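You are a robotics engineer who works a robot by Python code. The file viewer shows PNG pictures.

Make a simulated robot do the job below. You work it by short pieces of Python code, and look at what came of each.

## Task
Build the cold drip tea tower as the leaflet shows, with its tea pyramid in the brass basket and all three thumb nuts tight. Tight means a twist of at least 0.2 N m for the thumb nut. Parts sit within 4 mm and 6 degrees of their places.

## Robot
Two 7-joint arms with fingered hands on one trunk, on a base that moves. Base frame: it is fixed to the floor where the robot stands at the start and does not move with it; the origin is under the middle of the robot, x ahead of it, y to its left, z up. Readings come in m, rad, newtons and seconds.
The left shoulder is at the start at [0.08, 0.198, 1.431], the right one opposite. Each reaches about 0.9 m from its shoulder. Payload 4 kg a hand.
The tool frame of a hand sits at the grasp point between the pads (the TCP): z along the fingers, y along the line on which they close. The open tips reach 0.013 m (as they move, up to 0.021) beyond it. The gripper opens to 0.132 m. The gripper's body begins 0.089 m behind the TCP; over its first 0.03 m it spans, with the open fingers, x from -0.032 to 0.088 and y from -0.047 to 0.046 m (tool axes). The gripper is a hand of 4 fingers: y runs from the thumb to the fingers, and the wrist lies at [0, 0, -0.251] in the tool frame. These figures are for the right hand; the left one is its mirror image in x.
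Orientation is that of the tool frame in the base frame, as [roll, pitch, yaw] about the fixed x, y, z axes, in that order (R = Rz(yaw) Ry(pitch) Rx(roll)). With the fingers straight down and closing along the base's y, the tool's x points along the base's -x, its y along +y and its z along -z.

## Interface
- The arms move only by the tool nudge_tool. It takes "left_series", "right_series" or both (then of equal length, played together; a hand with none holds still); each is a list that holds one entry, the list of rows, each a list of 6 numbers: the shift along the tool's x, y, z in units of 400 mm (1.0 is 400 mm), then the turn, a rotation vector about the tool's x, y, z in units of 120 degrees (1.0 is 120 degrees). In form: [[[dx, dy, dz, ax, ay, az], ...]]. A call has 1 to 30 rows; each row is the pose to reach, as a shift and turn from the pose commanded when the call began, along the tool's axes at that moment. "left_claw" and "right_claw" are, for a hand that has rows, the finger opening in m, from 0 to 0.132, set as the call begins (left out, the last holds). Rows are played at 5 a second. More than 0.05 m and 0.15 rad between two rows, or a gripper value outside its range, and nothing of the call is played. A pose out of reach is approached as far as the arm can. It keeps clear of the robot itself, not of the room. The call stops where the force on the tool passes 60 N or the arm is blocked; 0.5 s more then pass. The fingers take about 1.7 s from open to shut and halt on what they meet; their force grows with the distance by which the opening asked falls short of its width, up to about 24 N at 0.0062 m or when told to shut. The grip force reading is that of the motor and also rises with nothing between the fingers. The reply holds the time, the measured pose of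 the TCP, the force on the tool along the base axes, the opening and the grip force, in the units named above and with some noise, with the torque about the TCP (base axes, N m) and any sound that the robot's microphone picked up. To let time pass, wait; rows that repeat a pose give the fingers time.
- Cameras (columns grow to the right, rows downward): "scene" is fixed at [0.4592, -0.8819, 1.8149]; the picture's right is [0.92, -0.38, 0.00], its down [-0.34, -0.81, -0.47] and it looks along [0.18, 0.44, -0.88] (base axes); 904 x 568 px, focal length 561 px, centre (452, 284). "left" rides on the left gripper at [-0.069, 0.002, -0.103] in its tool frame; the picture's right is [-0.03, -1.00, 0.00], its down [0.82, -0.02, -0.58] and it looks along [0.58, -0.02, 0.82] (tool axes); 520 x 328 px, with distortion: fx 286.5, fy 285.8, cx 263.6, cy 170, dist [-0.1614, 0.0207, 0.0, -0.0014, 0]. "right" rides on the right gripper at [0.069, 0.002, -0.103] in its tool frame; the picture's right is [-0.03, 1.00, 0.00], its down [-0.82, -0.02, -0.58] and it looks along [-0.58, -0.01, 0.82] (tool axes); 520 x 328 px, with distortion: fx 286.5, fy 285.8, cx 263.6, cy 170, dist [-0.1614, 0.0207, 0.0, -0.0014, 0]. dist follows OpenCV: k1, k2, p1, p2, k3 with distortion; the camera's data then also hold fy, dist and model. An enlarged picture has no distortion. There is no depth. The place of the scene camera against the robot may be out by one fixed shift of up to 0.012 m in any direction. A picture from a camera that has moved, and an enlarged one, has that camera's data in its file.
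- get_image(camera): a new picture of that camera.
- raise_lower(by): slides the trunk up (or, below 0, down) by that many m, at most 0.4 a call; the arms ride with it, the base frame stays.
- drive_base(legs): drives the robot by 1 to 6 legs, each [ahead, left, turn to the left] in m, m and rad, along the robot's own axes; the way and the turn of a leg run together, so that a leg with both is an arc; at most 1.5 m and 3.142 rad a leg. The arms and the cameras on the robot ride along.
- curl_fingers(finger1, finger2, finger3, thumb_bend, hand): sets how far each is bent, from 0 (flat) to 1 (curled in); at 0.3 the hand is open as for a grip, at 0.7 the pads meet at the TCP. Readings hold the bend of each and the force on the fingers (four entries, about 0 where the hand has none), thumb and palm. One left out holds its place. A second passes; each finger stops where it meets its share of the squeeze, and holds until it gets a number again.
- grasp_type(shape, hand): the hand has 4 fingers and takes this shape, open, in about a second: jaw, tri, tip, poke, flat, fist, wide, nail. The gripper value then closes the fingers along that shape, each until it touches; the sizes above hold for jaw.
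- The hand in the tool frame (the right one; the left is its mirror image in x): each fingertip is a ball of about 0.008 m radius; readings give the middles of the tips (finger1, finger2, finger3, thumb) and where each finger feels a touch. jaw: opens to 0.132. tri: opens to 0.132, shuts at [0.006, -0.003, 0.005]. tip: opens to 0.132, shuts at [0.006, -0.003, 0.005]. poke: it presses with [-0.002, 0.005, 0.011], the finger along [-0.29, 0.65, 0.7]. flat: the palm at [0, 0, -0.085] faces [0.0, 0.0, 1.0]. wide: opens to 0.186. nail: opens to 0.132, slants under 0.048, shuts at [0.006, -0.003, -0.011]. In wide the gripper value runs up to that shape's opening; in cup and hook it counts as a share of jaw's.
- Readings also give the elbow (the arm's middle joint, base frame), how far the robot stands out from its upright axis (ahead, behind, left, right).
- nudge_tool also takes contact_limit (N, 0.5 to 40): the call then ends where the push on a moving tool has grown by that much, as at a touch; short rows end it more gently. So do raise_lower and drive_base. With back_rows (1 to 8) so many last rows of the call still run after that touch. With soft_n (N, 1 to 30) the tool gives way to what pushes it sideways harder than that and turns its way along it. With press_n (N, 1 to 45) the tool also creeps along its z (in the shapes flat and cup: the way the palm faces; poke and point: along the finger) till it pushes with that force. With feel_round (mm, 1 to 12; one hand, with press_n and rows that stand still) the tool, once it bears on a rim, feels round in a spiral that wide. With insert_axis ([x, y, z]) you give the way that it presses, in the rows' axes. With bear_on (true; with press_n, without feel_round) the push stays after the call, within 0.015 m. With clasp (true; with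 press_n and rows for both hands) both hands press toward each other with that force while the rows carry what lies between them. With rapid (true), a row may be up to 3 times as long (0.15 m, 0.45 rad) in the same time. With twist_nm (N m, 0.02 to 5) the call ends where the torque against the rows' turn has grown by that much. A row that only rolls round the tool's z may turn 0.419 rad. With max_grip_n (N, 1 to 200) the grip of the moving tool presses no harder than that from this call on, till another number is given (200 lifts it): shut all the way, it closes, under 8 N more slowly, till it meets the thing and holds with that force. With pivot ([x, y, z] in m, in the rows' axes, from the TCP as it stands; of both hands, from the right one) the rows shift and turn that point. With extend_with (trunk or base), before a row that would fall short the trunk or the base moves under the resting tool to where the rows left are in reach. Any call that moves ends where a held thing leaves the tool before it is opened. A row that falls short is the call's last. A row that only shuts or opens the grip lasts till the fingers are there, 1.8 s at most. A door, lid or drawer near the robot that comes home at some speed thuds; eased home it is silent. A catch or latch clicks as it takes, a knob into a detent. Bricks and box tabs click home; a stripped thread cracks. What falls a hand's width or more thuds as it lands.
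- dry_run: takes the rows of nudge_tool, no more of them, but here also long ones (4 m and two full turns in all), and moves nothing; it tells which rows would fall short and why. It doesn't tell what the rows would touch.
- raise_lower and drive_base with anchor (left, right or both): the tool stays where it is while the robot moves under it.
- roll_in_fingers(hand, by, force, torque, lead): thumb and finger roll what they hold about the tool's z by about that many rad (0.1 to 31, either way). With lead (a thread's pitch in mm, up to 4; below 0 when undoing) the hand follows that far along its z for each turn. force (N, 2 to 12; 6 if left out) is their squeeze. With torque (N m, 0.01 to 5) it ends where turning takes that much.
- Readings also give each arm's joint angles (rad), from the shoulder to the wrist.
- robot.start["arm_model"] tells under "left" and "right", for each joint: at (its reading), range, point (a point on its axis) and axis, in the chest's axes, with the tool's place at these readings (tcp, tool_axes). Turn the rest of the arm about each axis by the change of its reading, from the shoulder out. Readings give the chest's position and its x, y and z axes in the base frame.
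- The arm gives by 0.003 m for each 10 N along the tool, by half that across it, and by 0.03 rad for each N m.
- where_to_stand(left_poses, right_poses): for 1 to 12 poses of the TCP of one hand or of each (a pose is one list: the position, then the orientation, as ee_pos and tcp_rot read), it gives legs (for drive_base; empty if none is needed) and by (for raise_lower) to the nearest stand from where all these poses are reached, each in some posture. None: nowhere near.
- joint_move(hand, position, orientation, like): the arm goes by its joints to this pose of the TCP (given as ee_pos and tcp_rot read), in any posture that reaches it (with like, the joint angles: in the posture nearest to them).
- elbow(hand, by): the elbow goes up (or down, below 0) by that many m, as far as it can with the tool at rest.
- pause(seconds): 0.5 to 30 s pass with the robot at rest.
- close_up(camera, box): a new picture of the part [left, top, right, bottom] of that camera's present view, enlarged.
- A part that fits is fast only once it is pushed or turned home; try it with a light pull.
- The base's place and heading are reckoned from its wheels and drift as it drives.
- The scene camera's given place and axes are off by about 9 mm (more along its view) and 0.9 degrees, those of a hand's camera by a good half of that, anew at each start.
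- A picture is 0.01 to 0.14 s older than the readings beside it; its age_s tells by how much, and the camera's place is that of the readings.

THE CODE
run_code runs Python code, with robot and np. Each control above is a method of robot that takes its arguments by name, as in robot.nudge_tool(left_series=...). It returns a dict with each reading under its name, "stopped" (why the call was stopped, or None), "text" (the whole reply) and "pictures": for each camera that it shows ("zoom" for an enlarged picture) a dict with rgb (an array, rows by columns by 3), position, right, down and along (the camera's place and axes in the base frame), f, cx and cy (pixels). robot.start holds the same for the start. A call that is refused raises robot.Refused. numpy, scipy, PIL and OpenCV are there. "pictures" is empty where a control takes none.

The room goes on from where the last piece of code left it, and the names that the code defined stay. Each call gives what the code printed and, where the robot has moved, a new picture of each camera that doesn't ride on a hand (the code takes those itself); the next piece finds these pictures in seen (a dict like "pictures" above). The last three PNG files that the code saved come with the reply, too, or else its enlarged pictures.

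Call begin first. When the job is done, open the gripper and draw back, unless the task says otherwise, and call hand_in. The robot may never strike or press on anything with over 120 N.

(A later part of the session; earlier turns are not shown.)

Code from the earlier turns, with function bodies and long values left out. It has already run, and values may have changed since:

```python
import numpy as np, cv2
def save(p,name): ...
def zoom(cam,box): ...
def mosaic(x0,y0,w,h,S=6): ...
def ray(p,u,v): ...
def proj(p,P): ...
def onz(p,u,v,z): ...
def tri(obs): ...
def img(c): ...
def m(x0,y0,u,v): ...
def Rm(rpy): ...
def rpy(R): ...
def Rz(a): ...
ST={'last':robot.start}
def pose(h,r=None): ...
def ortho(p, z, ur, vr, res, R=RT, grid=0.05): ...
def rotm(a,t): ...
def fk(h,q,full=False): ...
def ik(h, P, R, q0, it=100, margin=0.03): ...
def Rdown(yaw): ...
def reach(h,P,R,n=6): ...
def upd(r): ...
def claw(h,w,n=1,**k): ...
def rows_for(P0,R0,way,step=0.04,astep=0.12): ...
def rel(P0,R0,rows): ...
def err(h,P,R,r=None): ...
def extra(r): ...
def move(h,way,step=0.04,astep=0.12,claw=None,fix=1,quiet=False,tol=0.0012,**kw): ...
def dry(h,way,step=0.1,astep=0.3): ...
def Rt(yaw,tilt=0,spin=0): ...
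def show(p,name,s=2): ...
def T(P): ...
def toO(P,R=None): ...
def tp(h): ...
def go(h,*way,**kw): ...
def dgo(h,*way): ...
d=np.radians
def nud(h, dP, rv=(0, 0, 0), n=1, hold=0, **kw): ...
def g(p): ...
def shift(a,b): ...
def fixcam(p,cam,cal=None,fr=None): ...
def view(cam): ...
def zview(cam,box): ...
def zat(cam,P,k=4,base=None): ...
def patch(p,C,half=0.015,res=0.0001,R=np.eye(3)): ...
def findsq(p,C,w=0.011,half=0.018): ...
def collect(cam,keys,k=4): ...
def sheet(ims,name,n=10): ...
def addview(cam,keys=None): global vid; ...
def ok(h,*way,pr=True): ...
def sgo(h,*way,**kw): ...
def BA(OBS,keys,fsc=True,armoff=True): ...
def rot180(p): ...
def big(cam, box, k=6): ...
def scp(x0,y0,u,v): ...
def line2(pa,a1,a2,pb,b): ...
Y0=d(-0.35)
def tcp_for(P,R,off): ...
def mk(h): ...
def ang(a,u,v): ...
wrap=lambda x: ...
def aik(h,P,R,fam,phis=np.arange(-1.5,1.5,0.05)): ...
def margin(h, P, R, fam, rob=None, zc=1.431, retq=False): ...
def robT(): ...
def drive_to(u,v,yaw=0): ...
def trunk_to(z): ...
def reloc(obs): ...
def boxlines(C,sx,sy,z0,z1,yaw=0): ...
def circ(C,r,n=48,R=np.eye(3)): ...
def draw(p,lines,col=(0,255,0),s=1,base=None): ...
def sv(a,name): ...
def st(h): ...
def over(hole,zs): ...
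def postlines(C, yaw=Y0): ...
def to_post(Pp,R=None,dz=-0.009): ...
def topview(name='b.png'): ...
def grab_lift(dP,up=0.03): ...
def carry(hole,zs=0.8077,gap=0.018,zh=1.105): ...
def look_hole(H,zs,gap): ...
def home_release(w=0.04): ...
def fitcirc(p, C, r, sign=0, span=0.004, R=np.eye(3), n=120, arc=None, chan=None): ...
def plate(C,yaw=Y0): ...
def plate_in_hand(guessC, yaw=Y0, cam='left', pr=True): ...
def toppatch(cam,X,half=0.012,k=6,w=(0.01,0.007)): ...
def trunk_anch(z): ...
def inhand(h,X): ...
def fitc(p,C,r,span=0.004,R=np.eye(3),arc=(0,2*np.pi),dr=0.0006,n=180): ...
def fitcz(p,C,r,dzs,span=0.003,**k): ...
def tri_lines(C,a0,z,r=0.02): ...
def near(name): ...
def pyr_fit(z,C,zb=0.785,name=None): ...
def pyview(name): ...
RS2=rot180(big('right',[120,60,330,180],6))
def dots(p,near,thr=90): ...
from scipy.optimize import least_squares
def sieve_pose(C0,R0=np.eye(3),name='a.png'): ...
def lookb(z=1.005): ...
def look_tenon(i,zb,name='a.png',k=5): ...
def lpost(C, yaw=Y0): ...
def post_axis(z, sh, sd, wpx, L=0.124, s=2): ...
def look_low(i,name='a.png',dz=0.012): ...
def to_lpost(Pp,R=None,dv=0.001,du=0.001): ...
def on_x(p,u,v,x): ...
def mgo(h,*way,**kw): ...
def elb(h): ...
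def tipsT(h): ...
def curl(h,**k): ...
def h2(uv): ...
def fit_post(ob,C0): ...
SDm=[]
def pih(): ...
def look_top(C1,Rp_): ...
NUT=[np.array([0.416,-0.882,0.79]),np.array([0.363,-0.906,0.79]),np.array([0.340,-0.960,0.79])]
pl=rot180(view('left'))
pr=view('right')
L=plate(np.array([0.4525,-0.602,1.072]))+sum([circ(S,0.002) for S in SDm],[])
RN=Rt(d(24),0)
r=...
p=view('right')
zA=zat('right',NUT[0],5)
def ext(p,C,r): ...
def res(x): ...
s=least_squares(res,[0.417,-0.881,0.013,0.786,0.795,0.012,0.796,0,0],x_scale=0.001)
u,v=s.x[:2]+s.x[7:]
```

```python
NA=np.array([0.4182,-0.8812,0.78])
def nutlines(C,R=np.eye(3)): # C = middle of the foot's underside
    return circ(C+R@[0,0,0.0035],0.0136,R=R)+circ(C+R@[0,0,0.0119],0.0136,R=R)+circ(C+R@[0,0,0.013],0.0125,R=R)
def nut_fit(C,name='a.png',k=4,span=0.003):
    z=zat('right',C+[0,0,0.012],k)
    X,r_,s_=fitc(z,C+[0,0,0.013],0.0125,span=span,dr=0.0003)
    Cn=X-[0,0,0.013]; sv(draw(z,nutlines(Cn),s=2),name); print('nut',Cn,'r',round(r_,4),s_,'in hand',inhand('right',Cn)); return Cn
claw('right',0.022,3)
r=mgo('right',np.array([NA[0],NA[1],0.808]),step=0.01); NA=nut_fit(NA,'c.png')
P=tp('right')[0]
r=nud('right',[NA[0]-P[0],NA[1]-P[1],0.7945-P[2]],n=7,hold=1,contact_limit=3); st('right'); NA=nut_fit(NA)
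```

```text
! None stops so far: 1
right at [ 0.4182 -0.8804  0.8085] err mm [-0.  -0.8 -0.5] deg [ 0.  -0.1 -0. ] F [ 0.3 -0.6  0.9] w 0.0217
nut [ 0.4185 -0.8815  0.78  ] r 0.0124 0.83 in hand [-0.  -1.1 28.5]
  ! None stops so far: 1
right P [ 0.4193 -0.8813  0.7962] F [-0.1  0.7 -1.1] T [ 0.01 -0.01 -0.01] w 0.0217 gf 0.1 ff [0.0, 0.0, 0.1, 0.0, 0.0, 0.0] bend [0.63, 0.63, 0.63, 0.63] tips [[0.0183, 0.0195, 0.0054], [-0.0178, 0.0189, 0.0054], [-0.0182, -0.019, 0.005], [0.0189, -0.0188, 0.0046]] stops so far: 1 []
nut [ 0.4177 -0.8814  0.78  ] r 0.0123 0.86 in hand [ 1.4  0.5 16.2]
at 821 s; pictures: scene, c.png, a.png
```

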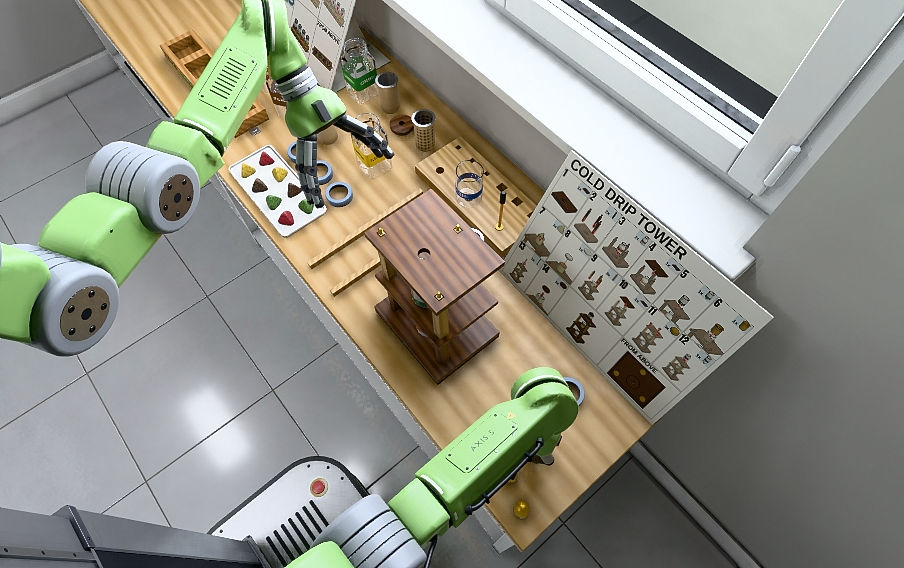

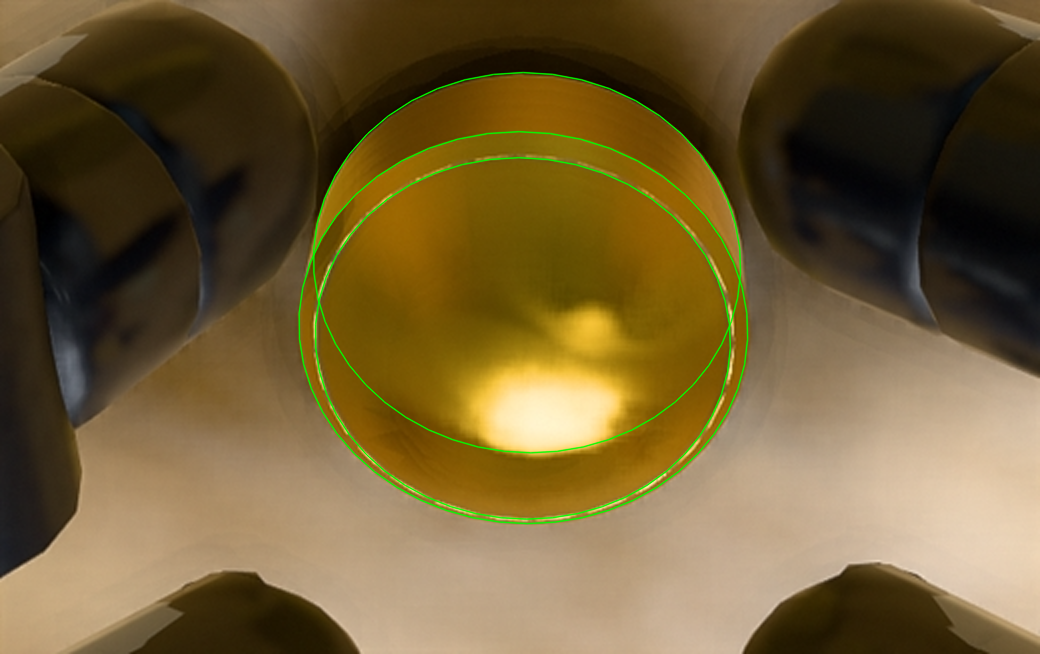

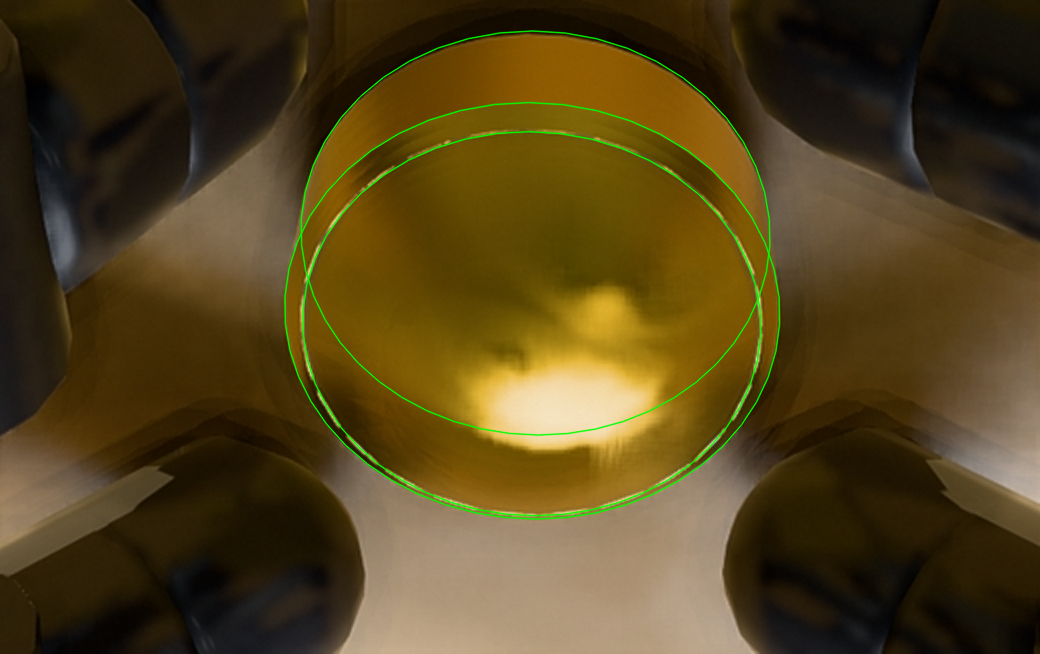

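```python
_extra0=extra
import re
def extra(r): return re.sub(r'stops so far: \d+( \| )?','',_extra0(r)).strip()
R=tp('right')[1]
r=nud('right',list((R@[0.0008,0,0])[:2])+[-0.005],n=10,hold=1,contact_limit=1.5); st('right')
if r['stopped']: nud('right',[0,0,0.0007],hold=1)
st('right')
claw('right',0.006,3,max_grip_n=200); st('right'); NA1=nut_fit(NA,'c.png')
claw('right',0.0,3); st('right'); NA1=nut_fit(NA)
```

```text
! stopped in row 4 (right hand): the force on the tool changed by as much as was asked; the commanded pose now lies on the row's line, as far along as the tool got stopped in row 4 (right hand): the force on the tool changed by as much as was asked; the commanded pose now lies on the row's line, as far along as the tool got
right P [ 0.4178 -0.8814  0.7963] F [-0.6  0.2  0.1] T [-0.01  0.    0.01] w 0.0217 gf 0.1 ff [0.0, 0.0, 0.0, 0.0, 0.0, 0.0] bend [0.63, 0.63, 0.63, 0.63] tips [[0.0183, 0.0195, 0.0054], [-0.0178, 0.0189, 0.0054], [-0.0182, -0.019, 0.005], [0.0189, -0.0188, 0.0046]] stopped in row 4 (right hand): the force on the tool changed by as much as was asked; the commanded pose now lies on the row's line, as far along as the tool got []
right P [ 0.4187 -0.8805  0.7938] F [ 0.9 -1.2  0.6] T [-0.03 -0.01  0.01] w 0.0217 gf 0.0 ff [0.1, 0.0, 0.0, 0.0, 0.0, 0.0] bend [0.63, 0.63, 0.63, 0.63] tips [[0.0183, 0.0195, 0.0054], [-0.0178, 0.0189, 0.0054], [-0.0182, -0.019, 0.005], [0.0189, -0.0188, 0.0046]]  []
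right P [ 0.4182 -0.8814  0.7959] F [0.1 0.4 0.2] T [-0.02  0.01 -0.03] w 0.0036 gf 1.7 ff [1.7, 0.7, 1.5, 0.1, 0.7, 0.0] bend [0.72, 0.71, 0.72, 0.69] tips [[0.0185, 0.0057, 0.0027], [-0.018, 0.0058, 0.0026], [-0.0178, -0.0052, 0.0025], [0.019, -0.0072, 0.003]]  [('right_touch', [[0.0123, 0.003, 0.003], [-0.0119, 0.0034, 0.0027], [-0.0124, -0.0036, 0.0026], [0.0117, -0.005, 0.0026]])]
nut [ 0.4197 -0.8809  0.78  ] r 0.0123 0.7 in hand [-1.6 -0.2 15.9]
right P [ 0.418  -0.8813  0.7955] F [-0.2  0.6 -0.1] T [-0.   -0.01  0.  ] w 0.0004 gf 24.1 ff [0.1, 0.0, 0.0, 0.0, 0.0, 0.1] bend [0.73, 0.73, 0.72, 0.72] tips [[0.0187, 0.0009, 0.0024], [-0.0179, 0.0029, 0.0018], [-0.0179, -0.0038, 0.003], [0.0196, -0.0054, 0.0042]]  []
nut [ 0.4206 -0.8818  0.78  ] r 0.0122 0.55 in hand [-2.2 -1.5 15.5]
at 826 s; pictures: scene, c.png, a.png
```

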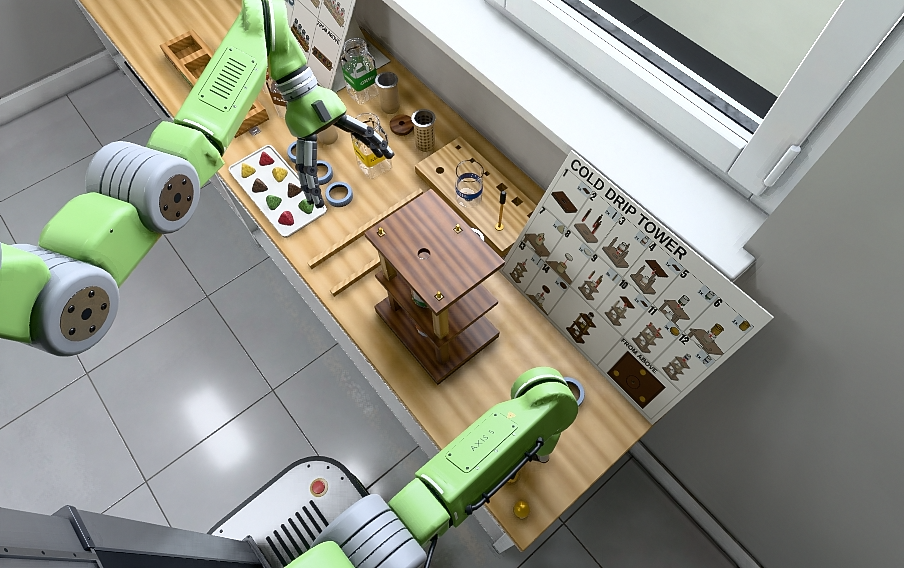

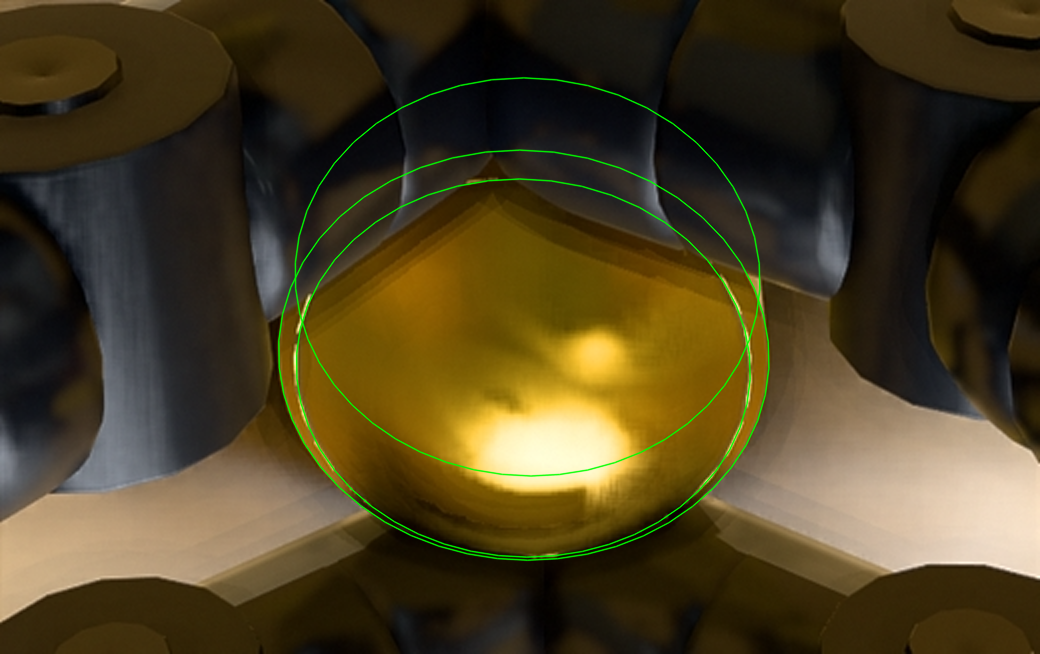

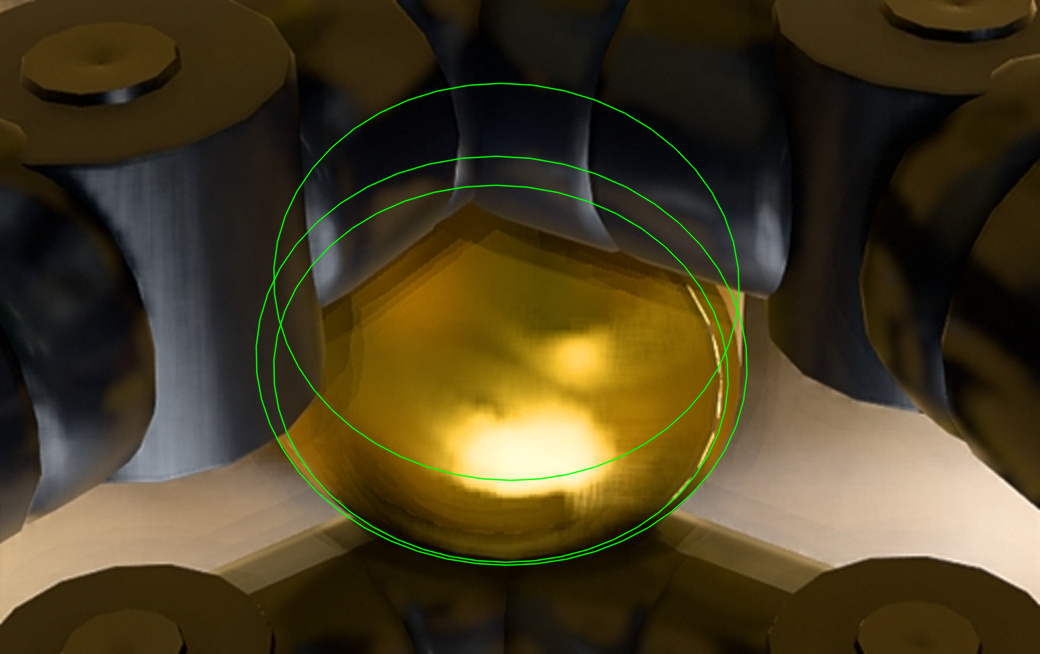

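```python
claw('right',0.016,3); NA=nut_fit(NA,'c.png'); P=tp('right')[0]
nud('right',[(NA[0]-P[0])*0.7,(NA[1]-P[1])*0.7,0],hold=1)
r=nud('right',[0,0,-0.007],n=10,hold=1,contact_limit=3.5); st('right')
upd(robot.pause(seconds=0.5)); st('right'); NA=nut_fit(NA)
```

```text
nut [ 0.4198 -0.8818  0.78  ] r 0.0123 0.88 in hand [-1.5 -1.  15.5]
  ! stopped in row 4 (right hand): the force on the tool changed by as much as was asked; the commanded pose now lies on the row's line, as far along as the tool got stopped in row 4 (right hand): the force on the tool changed by as much as was asked; the commanded pose now lies on the row's line, as far along as the tool got
right P [ 0.4219 -0.8806  0.7949] F [-0.2  1.1  1.1] T [-0.02  0.03  0.01] w 0.0168 gf 0.1 ff [0.0, 0.0, 0.0, 0.1, 0.0, 0.1] bend [0.65, 0.65, 0.65, 0.65] tips [[0.0179, 0.0165, 0.0055], [-0.0179, 0.0161, 0.0044], [-0.0182, -0.0157, 0.0049], [0.0186, -0.0159, 0.0056]] stopped in row 4 (right hand): the force on the tool changed by as much as was asked; the commanded pose now lies on the row's line, as far along as the tool got []
right P [ 0.4209 -0.8809  0.7959] F [-0.5  0.5  0.9] T [ 0.01  0.03 -0.01] w 0.0168 gf 0.0 ff [0.0, 0.0, 0.1, 0.0, 0.0, 0.1] bend [0.65, 0.65, 0.65, 0.65] tips [[0.0179, 0.0165, 0.0055], [-0.0179, 0.0161, 0.0044], [-0.0182, -0.0157, 0.0049], [0.0186, -0.0159, 0.0056]]  []
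nut [ 0.4212 -0.8822  0.78  ] r 0.0124 0.89 in hand [ 0.2 -1.4 15.9]
at 830 s; pictures: scene, c.png, a.png
```

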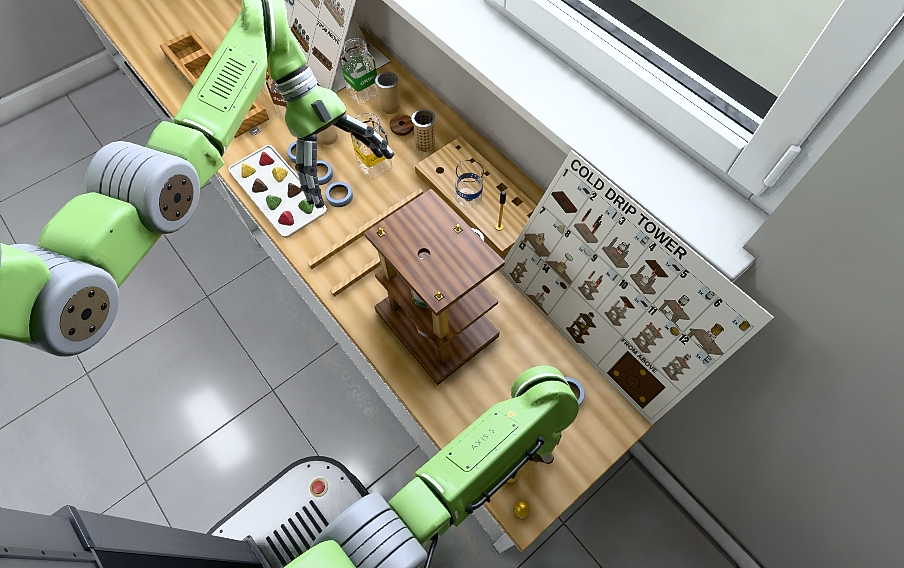

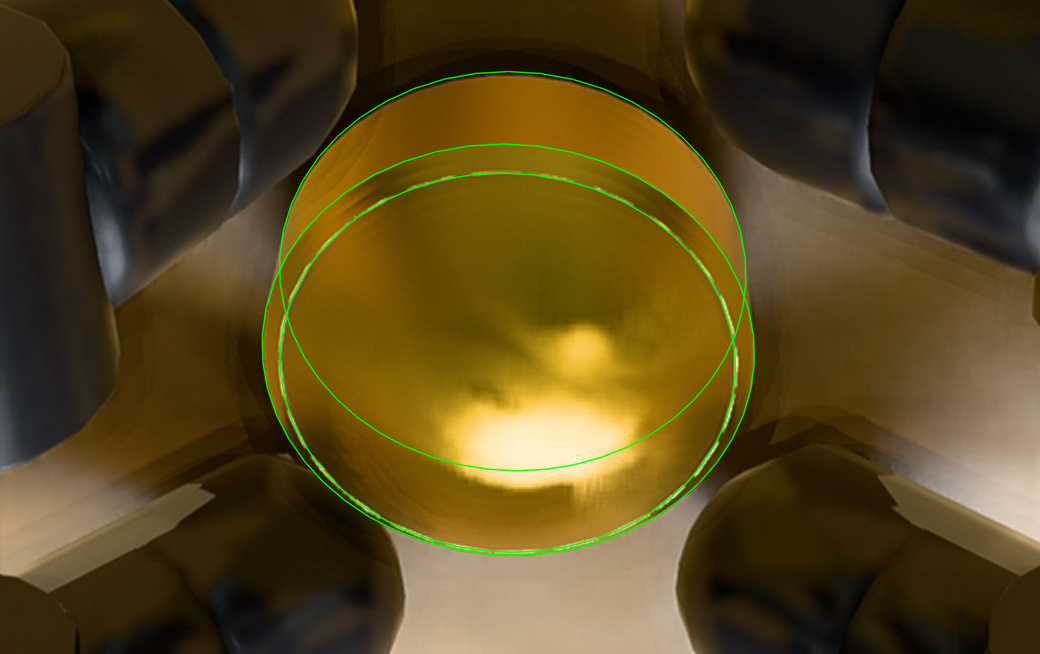

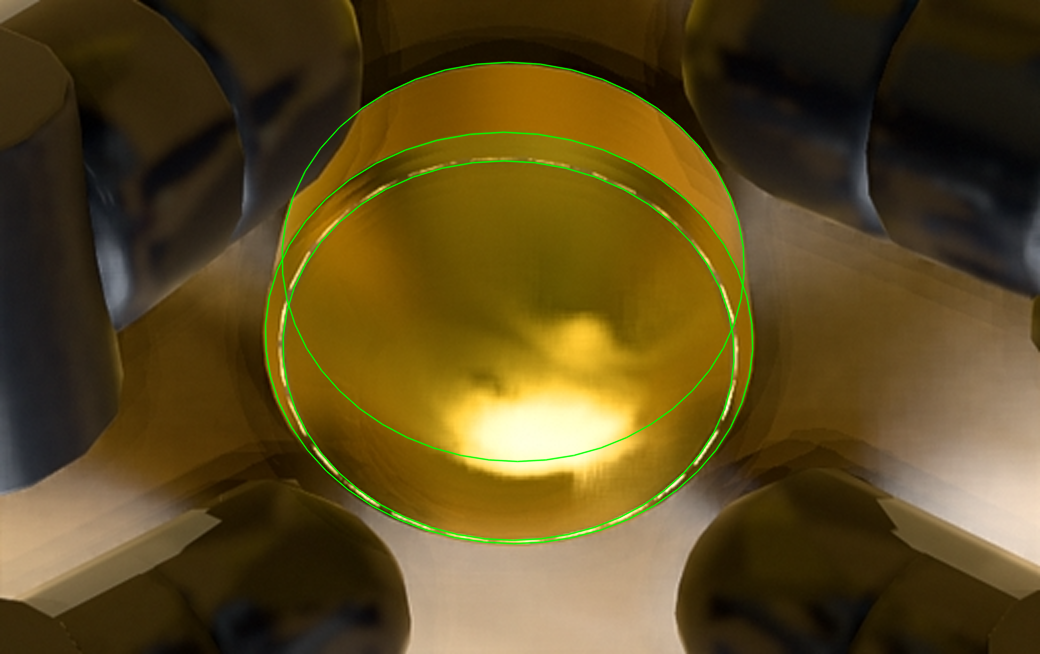

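```python
nud('right',[0,0,0.003],hold=1); claw('right',0.036,2)
R=tp('right')[1]
G=NA+[0,0,0.019]-R@[0.018,0,0]; r=mgo('right',G,step=0.005,contact_limit=3)
NA=nut_fit(NA,'c.png'); P,R=tp('right'); e=NA-(P+R@[0.018,0,0]); print(e)
nud('right',[e[0]*0.8,e[1]*0.8,0],hold=1)
r=nud('right',[0,0,-0.008],n=10,hold=1,contact_limit=3.5); st('right'); NA=nut_fit(NA)
```

```text
right at [ 0.4372 -0.8757  0.7994] err mm [ 0.5  0.8 -0.4] deg [ 0.  -0.1 -0. ] F [-0.3 -0.2  0.2] w 0.0362
nut [ 0.4201 -0.8834  0.78  ] r 0.0124 0.85 in hand [18.7 -0.1 19.5]
[-0.0006 -0.0004 -0.0195]
  ! stopped in row 8 (right hand): the force on the tool changed by as much as was asked; the commanded pose now lies on the row's line, as far along as the tool got stopped in row 8 (right hand): the force on the tool changed by as much as was asked; the commanded pose now lies on the row's line, as far along as the tool got
right P [ 0.4375 -0.8762  0.7954] F [ 0.2  0.  -0.4] T [0.02 0.02 0.  ] w 0.0368 gf 0.1 ff [0.1, 0.0, 0.0, 0.1, 0.0, 0.0] bend [0.59, 0.59, 0.59, 0.59] tips [[0.018, 0.026, 0.0048], [-0.0179, 0.0254, 0.0042], [-0.018, -0.0253, 0.0054], [0.0185, -0.026, 0.0053]] stopped in row 8 (right hand): the force on the tool changed by as much as was asked; the commanded pose now lies on the row's line, as far along as the tool got []
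nut [ 0.4204 -0.8819  0.78  ] r 0.0124 0.86 in hand [17.9  1.7 15.4]
at 836 s; pictures: scene, c.png, a.png
```

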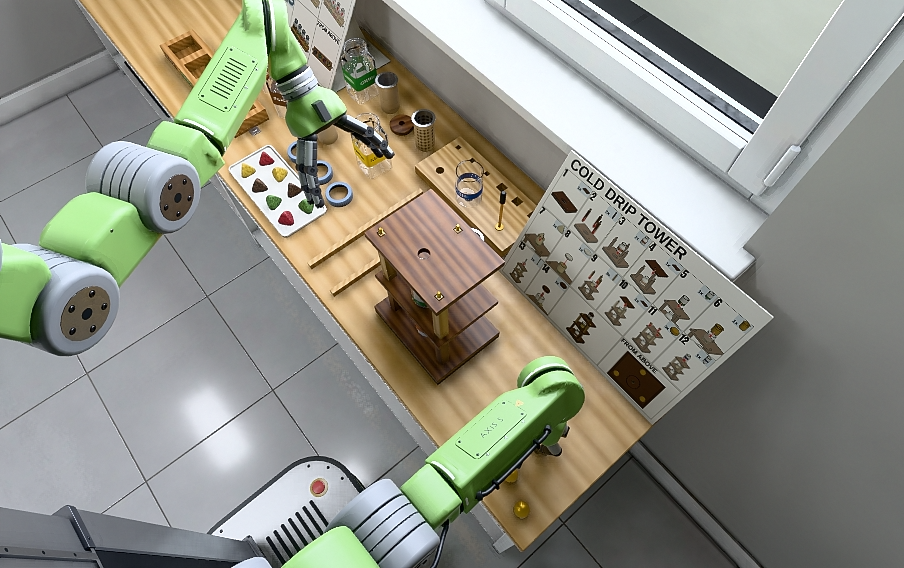

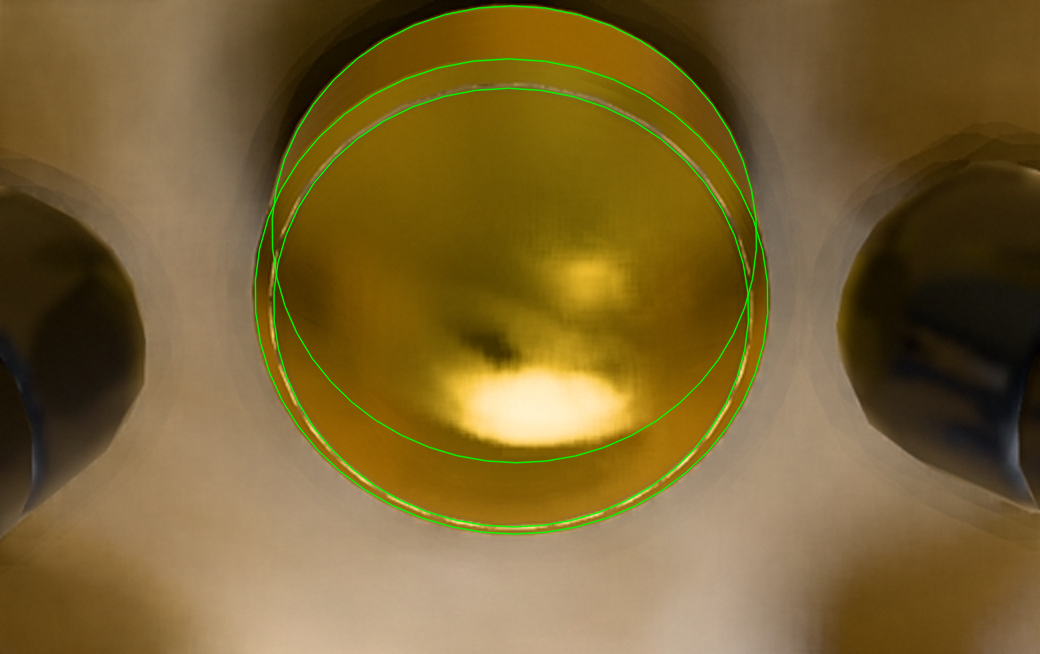

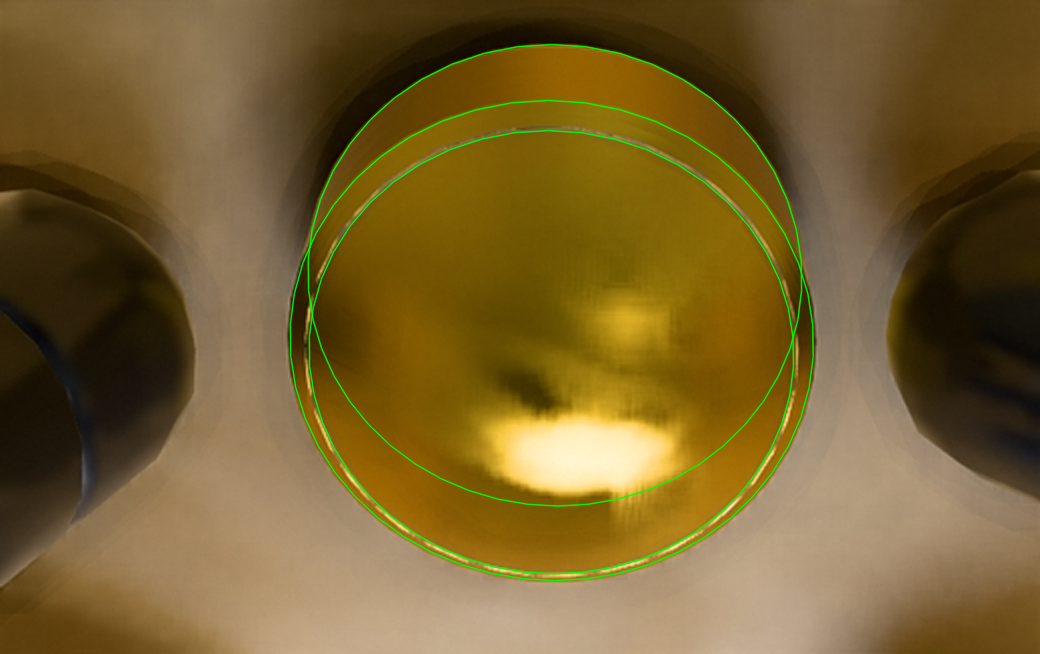

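```python
R=tp('right')[1]; nud('right',R@[0,0.0005,0.0005],hold=1)
claw('right',0.020,3,max_grip_n=200); st('right'); NA1=nut_fit(NA,'c.png')
r=nud('right',[0,0,0.010],n=4,hold=2); st('right'); NA1=nut_fit(NA1+[0,0,0.010]); show(view('right'),'r.png')
```

```text
right P [ 0.4364 -0.8765  0.7958] F [0.4 0.5 0.1] T [0.03 0.03 0.01] w 0.0186 gf 2.7 ff [5.1, 0.0, 0.0, 0.1, 5.0, 0.0] bend [0.63, 0.71, 0.7, 0.64] tips [[0.018, 0.0202, 0.0047], [-0.018, 0.008, 0.0013], [-0.0177, -0.0094, 0.0021], [0.0187, -0.0182, 0.0049]]  [('right_touch', [[0.0174, 0.0135, 0.0055], None, None, [0.0202, -0.012, 0.0051]])]
nut [ 0.4217 -0.8821  0.78  ] r 0.0123 0.79 in hand [15.7  0.8 15.8]
right P [ 0.4382 -0.8756  0.8052] F [ 0.6  0.3 -0.3] T [-0.03 -0.01 -0.01] w 0.0209 gf 2.1 ff [1.8, 0.0, 0.1, 0.0, 1.8, 0.1] bend [0.62, 0.66, 0.65, 0.64] tips [[0.0184, 0.0206, 0.0048], [-0.0181, 0.0148, 0.0035], [-0.0186, -0.0162, 0.0042], [0.0187, -0.0182, 0.0049]]  [('right_touch', [[0.0165, 0.0143, 0.0049], None, None, [0.0196, -0.012, 0.0052]])]
nut [ 0.419  -0.8827  0.79  ] r 0.0123 0.79 in hand [20.4  1.2 15.2]
at 840 s; pictures: scene, c.png, a.png, r.png
```

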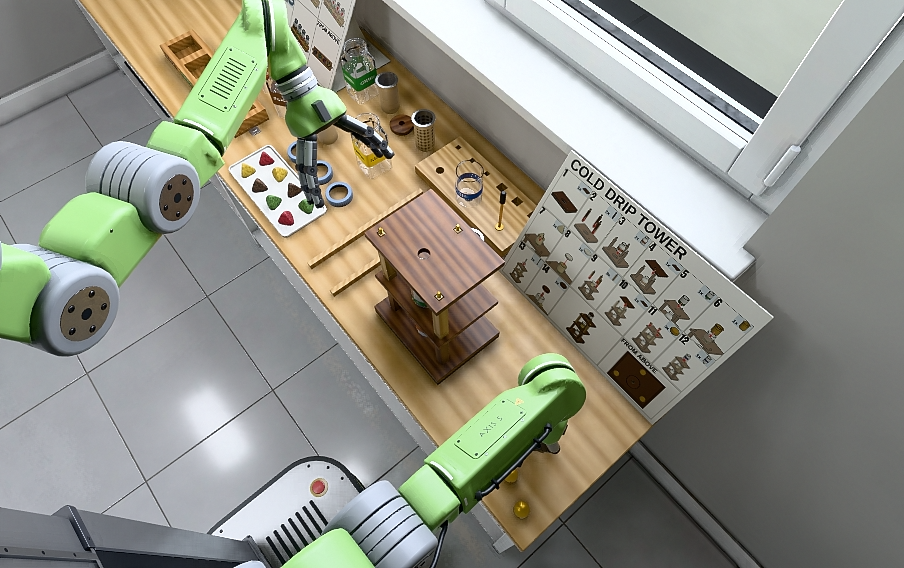

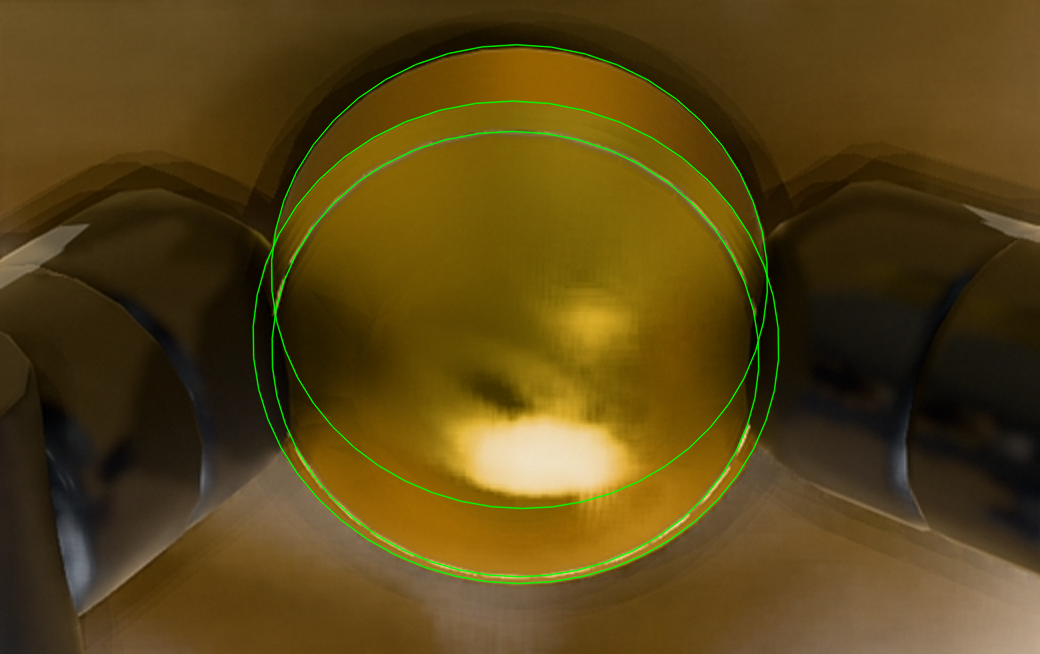

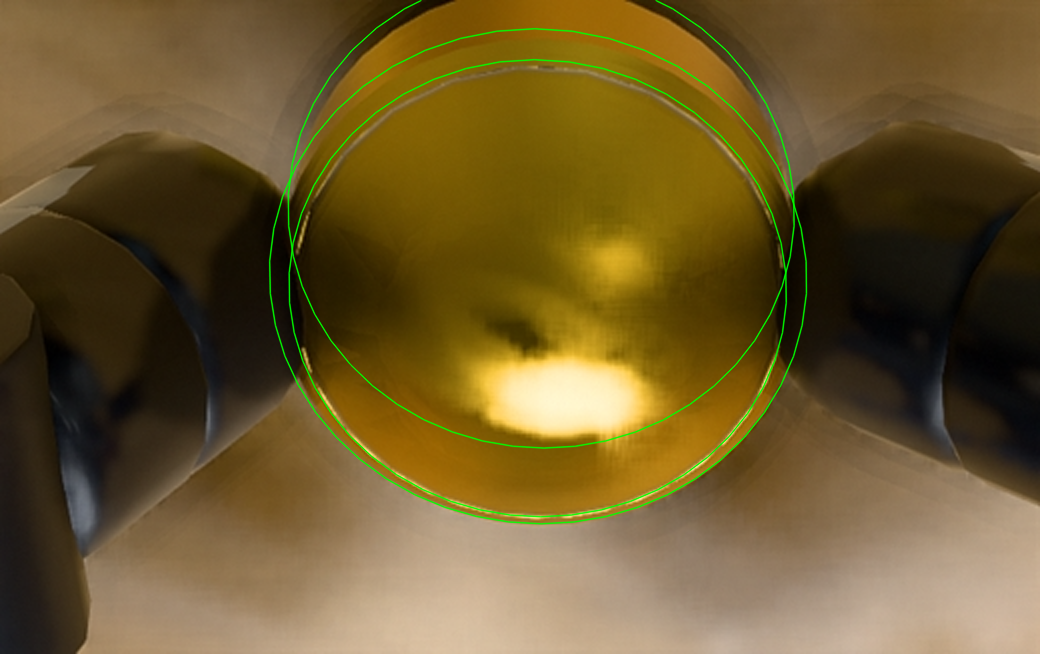

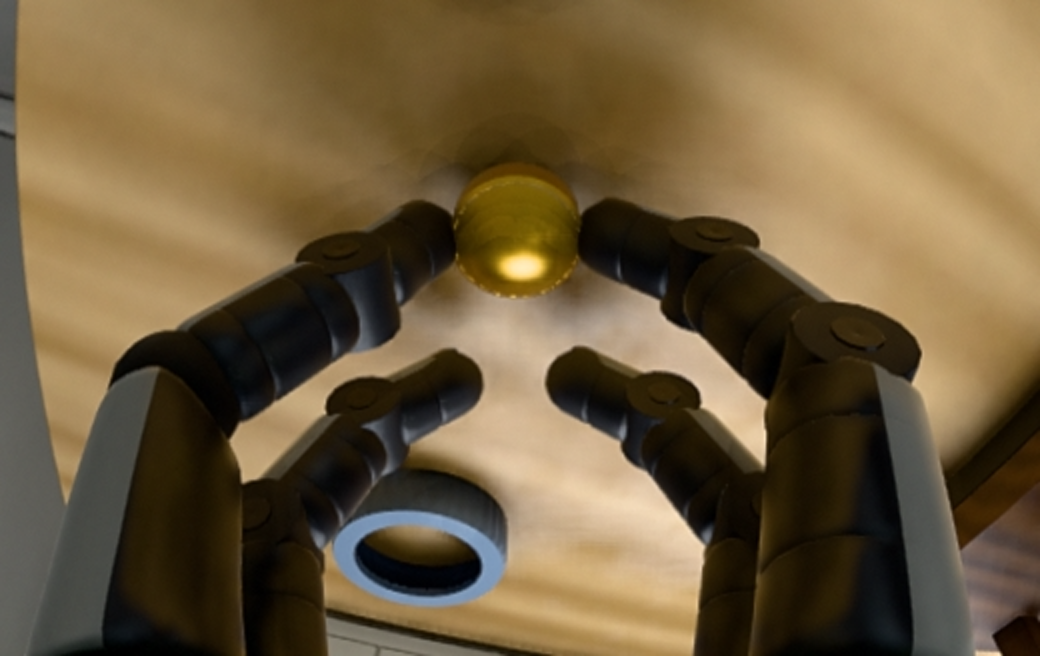

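```python
r=nud('right',[0,0,-0.012],n=10,hold=1,contact_limit=3); st('right')
claw('right',0.0,4); st('right'); NA1=nut_fit(NA,'c.png')
r=nud('right',[0,0,0.010],n=4,hold=4); st('right'); NA1=nut_fit(NA1+[0,0,0.010]); show(view('right'),'r.png')
```

```text
! stopped in row 11 (right hand): the force on the tool changed by as much as was asked; the commanded pose now lies on the row's line, as far along as the tool got stopped in row 11 (right hand): the force on the tool changed by as much as was asked; the commanded pose now lies on the row's line, as far along as the tool got
right P [ 0.4372 -0.8767  0.7955] F [-0.1  0.3  2.6] T [-0.    0.02  0.01] w 0.02 gf 0.0 ff [1.5, 0.0, 0.1, 0.1, 1.2, 0.0] bend [0.62, 0.65, 0.64, 0.65] tips [[0.018, 0.021, 0.0052], [-0.0179, 0.0174, 0.005], [-0.0177, -0.0182, 0.0052], [0.0191, -0.0185, 0.0053]] stopped in row 11 (right hand): the force on the tool changed by as much as was asked; the commanded pose now lies on the row's line, as far along as the tool got [('right_touch', [[0.0174, 0.0139, 0.0054], None, None, [0.0205, -0.0116, 0.0059]])]
right P [ 0.4388 -0.8752  0.8006] F [-0.1  0.1 -0.8] T [-0.04  0.01  0.02] w 0.0176 gf 24.0 ff [22.3, 0.0, 0.0, 0.1, 22.2, 0.0] bend [0.64, 0.73, 0.72, 0.65] tips [[0.018, 0.0194, 0.0049], [-0.0179, 0.0035, 0.0002], [-0.0183, -0.0044, -0.0003], [0.0197, -0.0156, 0.0054]]  [('right_touch', [[0.0184, 0.0139, 0.0056], None, None, [0.0192, -0.0108, 0.0051]])]
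nut [ 0.4191 -0.8818  0.78  ] r 0.0128 0.66 in hand [20.7  1.9 20.6]
right P [ 0.4377 -0.8762  0.8084] F [ 0.  -0.6 -1.1] T [0.01 0.01 0.01] w 0.0175 gf 24.1 ff [22.9, 0.0, 0.1, 0.0, 23.0, 0.0] bend [0.64, 0.73, 0.72, 0.65] tips [[0.018, 0.0194, 0.0049], [-0.0179, 0.0035, 0.0002], [-0.0183, -0.0044, -0.0003], [0.0184, -0.0162, 0.0051]]  [('right_touch', [[0.0181, 0.0142, 0.0052], None, None, [0.0176, -0.0106, 0.0045]])]
nut [ 0.4223 -0.8816  0.79  ] r 0.0128 0.79 in hand [16.2  1.2 18.4]
at 847 s; pictures: scene, c.png, a.png, r.png
```

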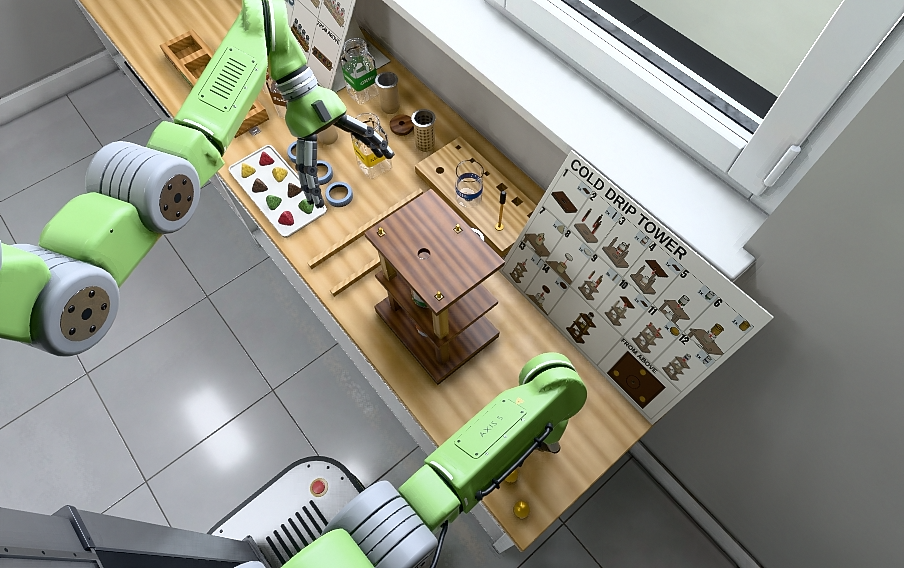

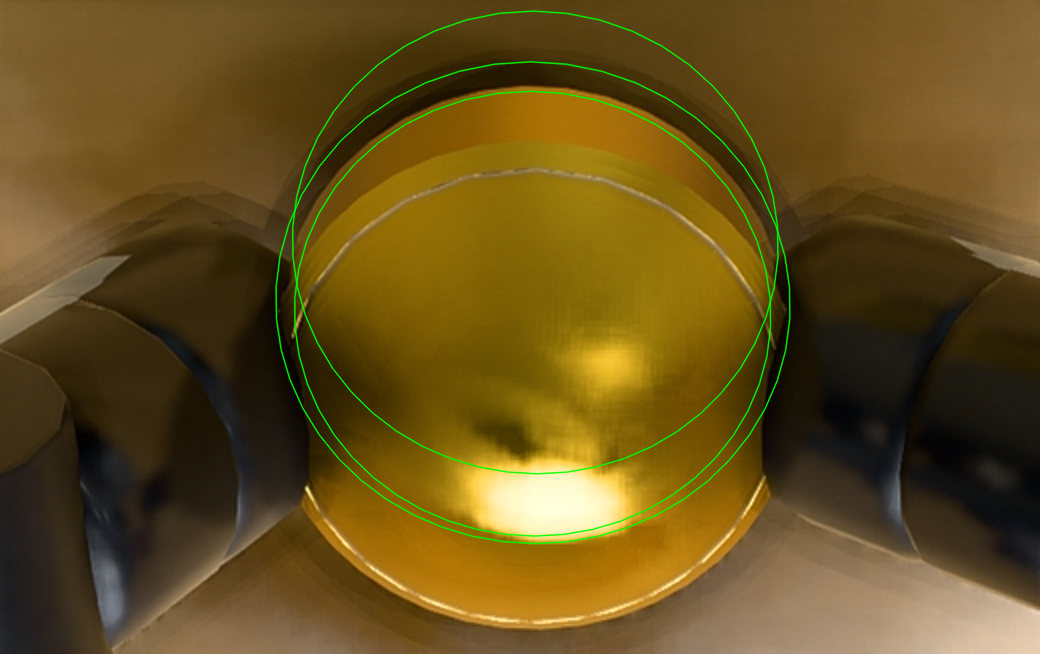

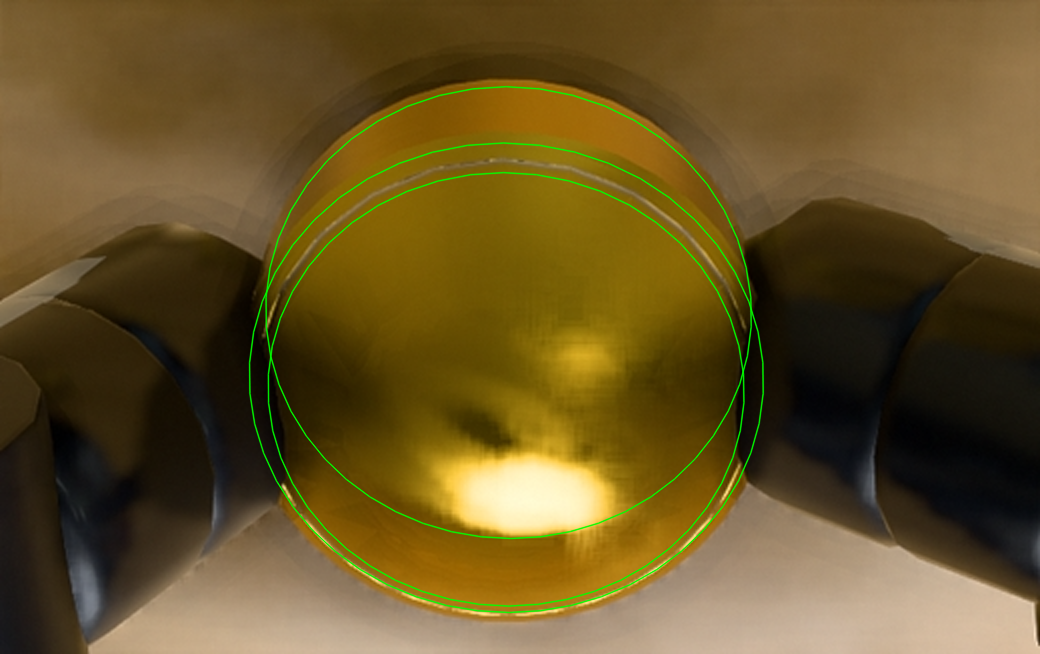

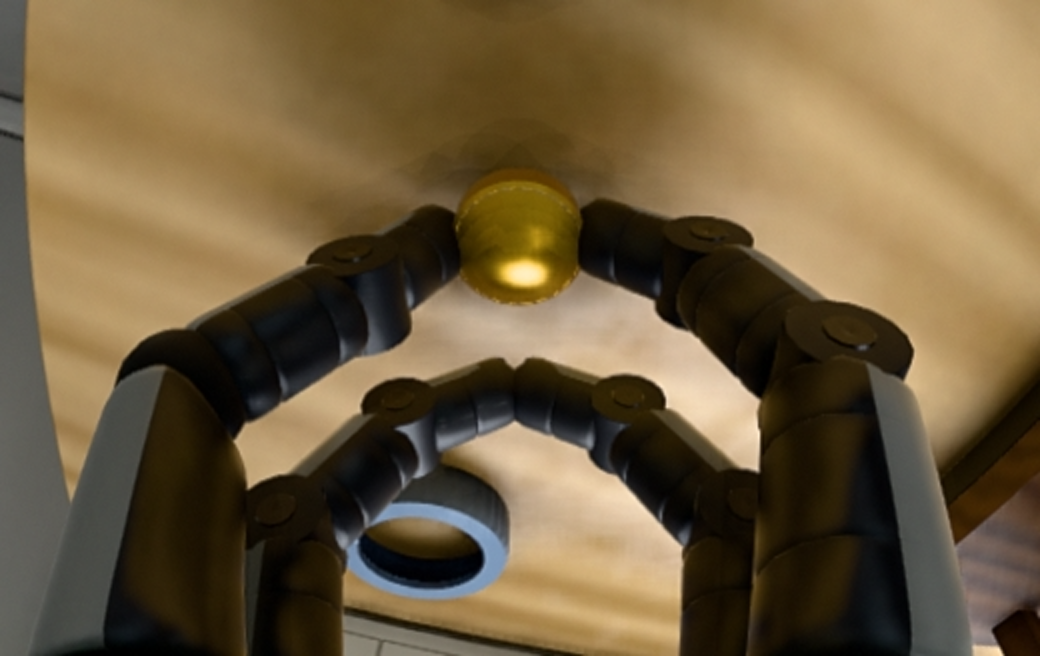

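```python
NOFF=np.array([0.018,0.0015,0.0155])
def over_stud(S,gap,yaw):
    R=Rt(yaw,0); return (np.array(S)+[0,0,gap]-R@NOFF,R)
r=mgo('right',np.array([0.44,-0.876,0.88]),(np.array([0.45,-0.86,1.02]),Rt(d(90),0)),(np.array([0.46,-0.80,1.135]),Rt(d(150),0)),step=0.03)
r=mgo('right',(np.array([0.45,-0.68,1.14]),Rt(d(180),0)),over_stud(SDm[0],0.052,d(180)),step=0.03); upd(robot.pause(seconds=0.5)); st('right')
print([(k,v) for k,v in r.items() if 'allow' in k and k!='text'],r['right_joint angles'])
P,R=tp('right'); Nf=P+R@NOFF
zN=big('right',[205,40,315,165],6); sv(draw(zN,nutlines(Nf)+circ(SDm[0],0.002)+boxlines(SDm[0],0.011,0.011,1.072,1.072,Y0)),'a.png')
def watch(S,dz=0.012,name='b.png',lines=[],hh=27):
    b=view('left'); u,v=proj(b,S+[0,0,dz]); z=rot180(big('left',[u-43,v-hh,u+43,v+hh],6)); sv(draw(z,lines,s=2),name); return z
zW=watch(SDm[0],0.03,lines=nutlines(Nf)+circ(Nf,0.008)+circ(SDm[0],0.002),hh=50)
```

```text
right at [ 0.4619 -0.8009  1.1357] err mm [-1.9  0.9 -0.7] deg [ 0.2  0.2 -0.1] F [-0.1  0.3 -0.5] w 0.0175
right at [ 0.3883 -0.5291  1.1519] err mm [-0.   0.8 -0.4] deg [ 0.  -0.   0.1] F [-0.1  0.1 -0.5] w 0.0175
right P [ 0.3884 -0.5292  1.1519] F [ 0.  -0.5 -0.5] T [0.03 0.   0.02] w 0.0175 gf 23.7 ff [22.9, 0.0, 0.1, 0.0, 22.9, 0.1] bend [0.64, 0.73, 0.72, 0.65] tips [[0.018, 0.0194, 0.0049], [-0.0179, 0.0035, 0.0002], [-0.0178, -0.0058, 0.0004], [0.0182, -0.0161, 0.005]]  [('right_touch', [[0.0185, 0.0139, 0.0048], None, None, [0.0195, -0.0105, 0.005]])]
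[("right joints allow a turn about the tool's z of", [5.061, -1.222])] [-0.731, 0.482, 1.194, 0.25, 2.168, 2.485, -1.792]
at 857 s; pictures: scene, a.png, b.png
```

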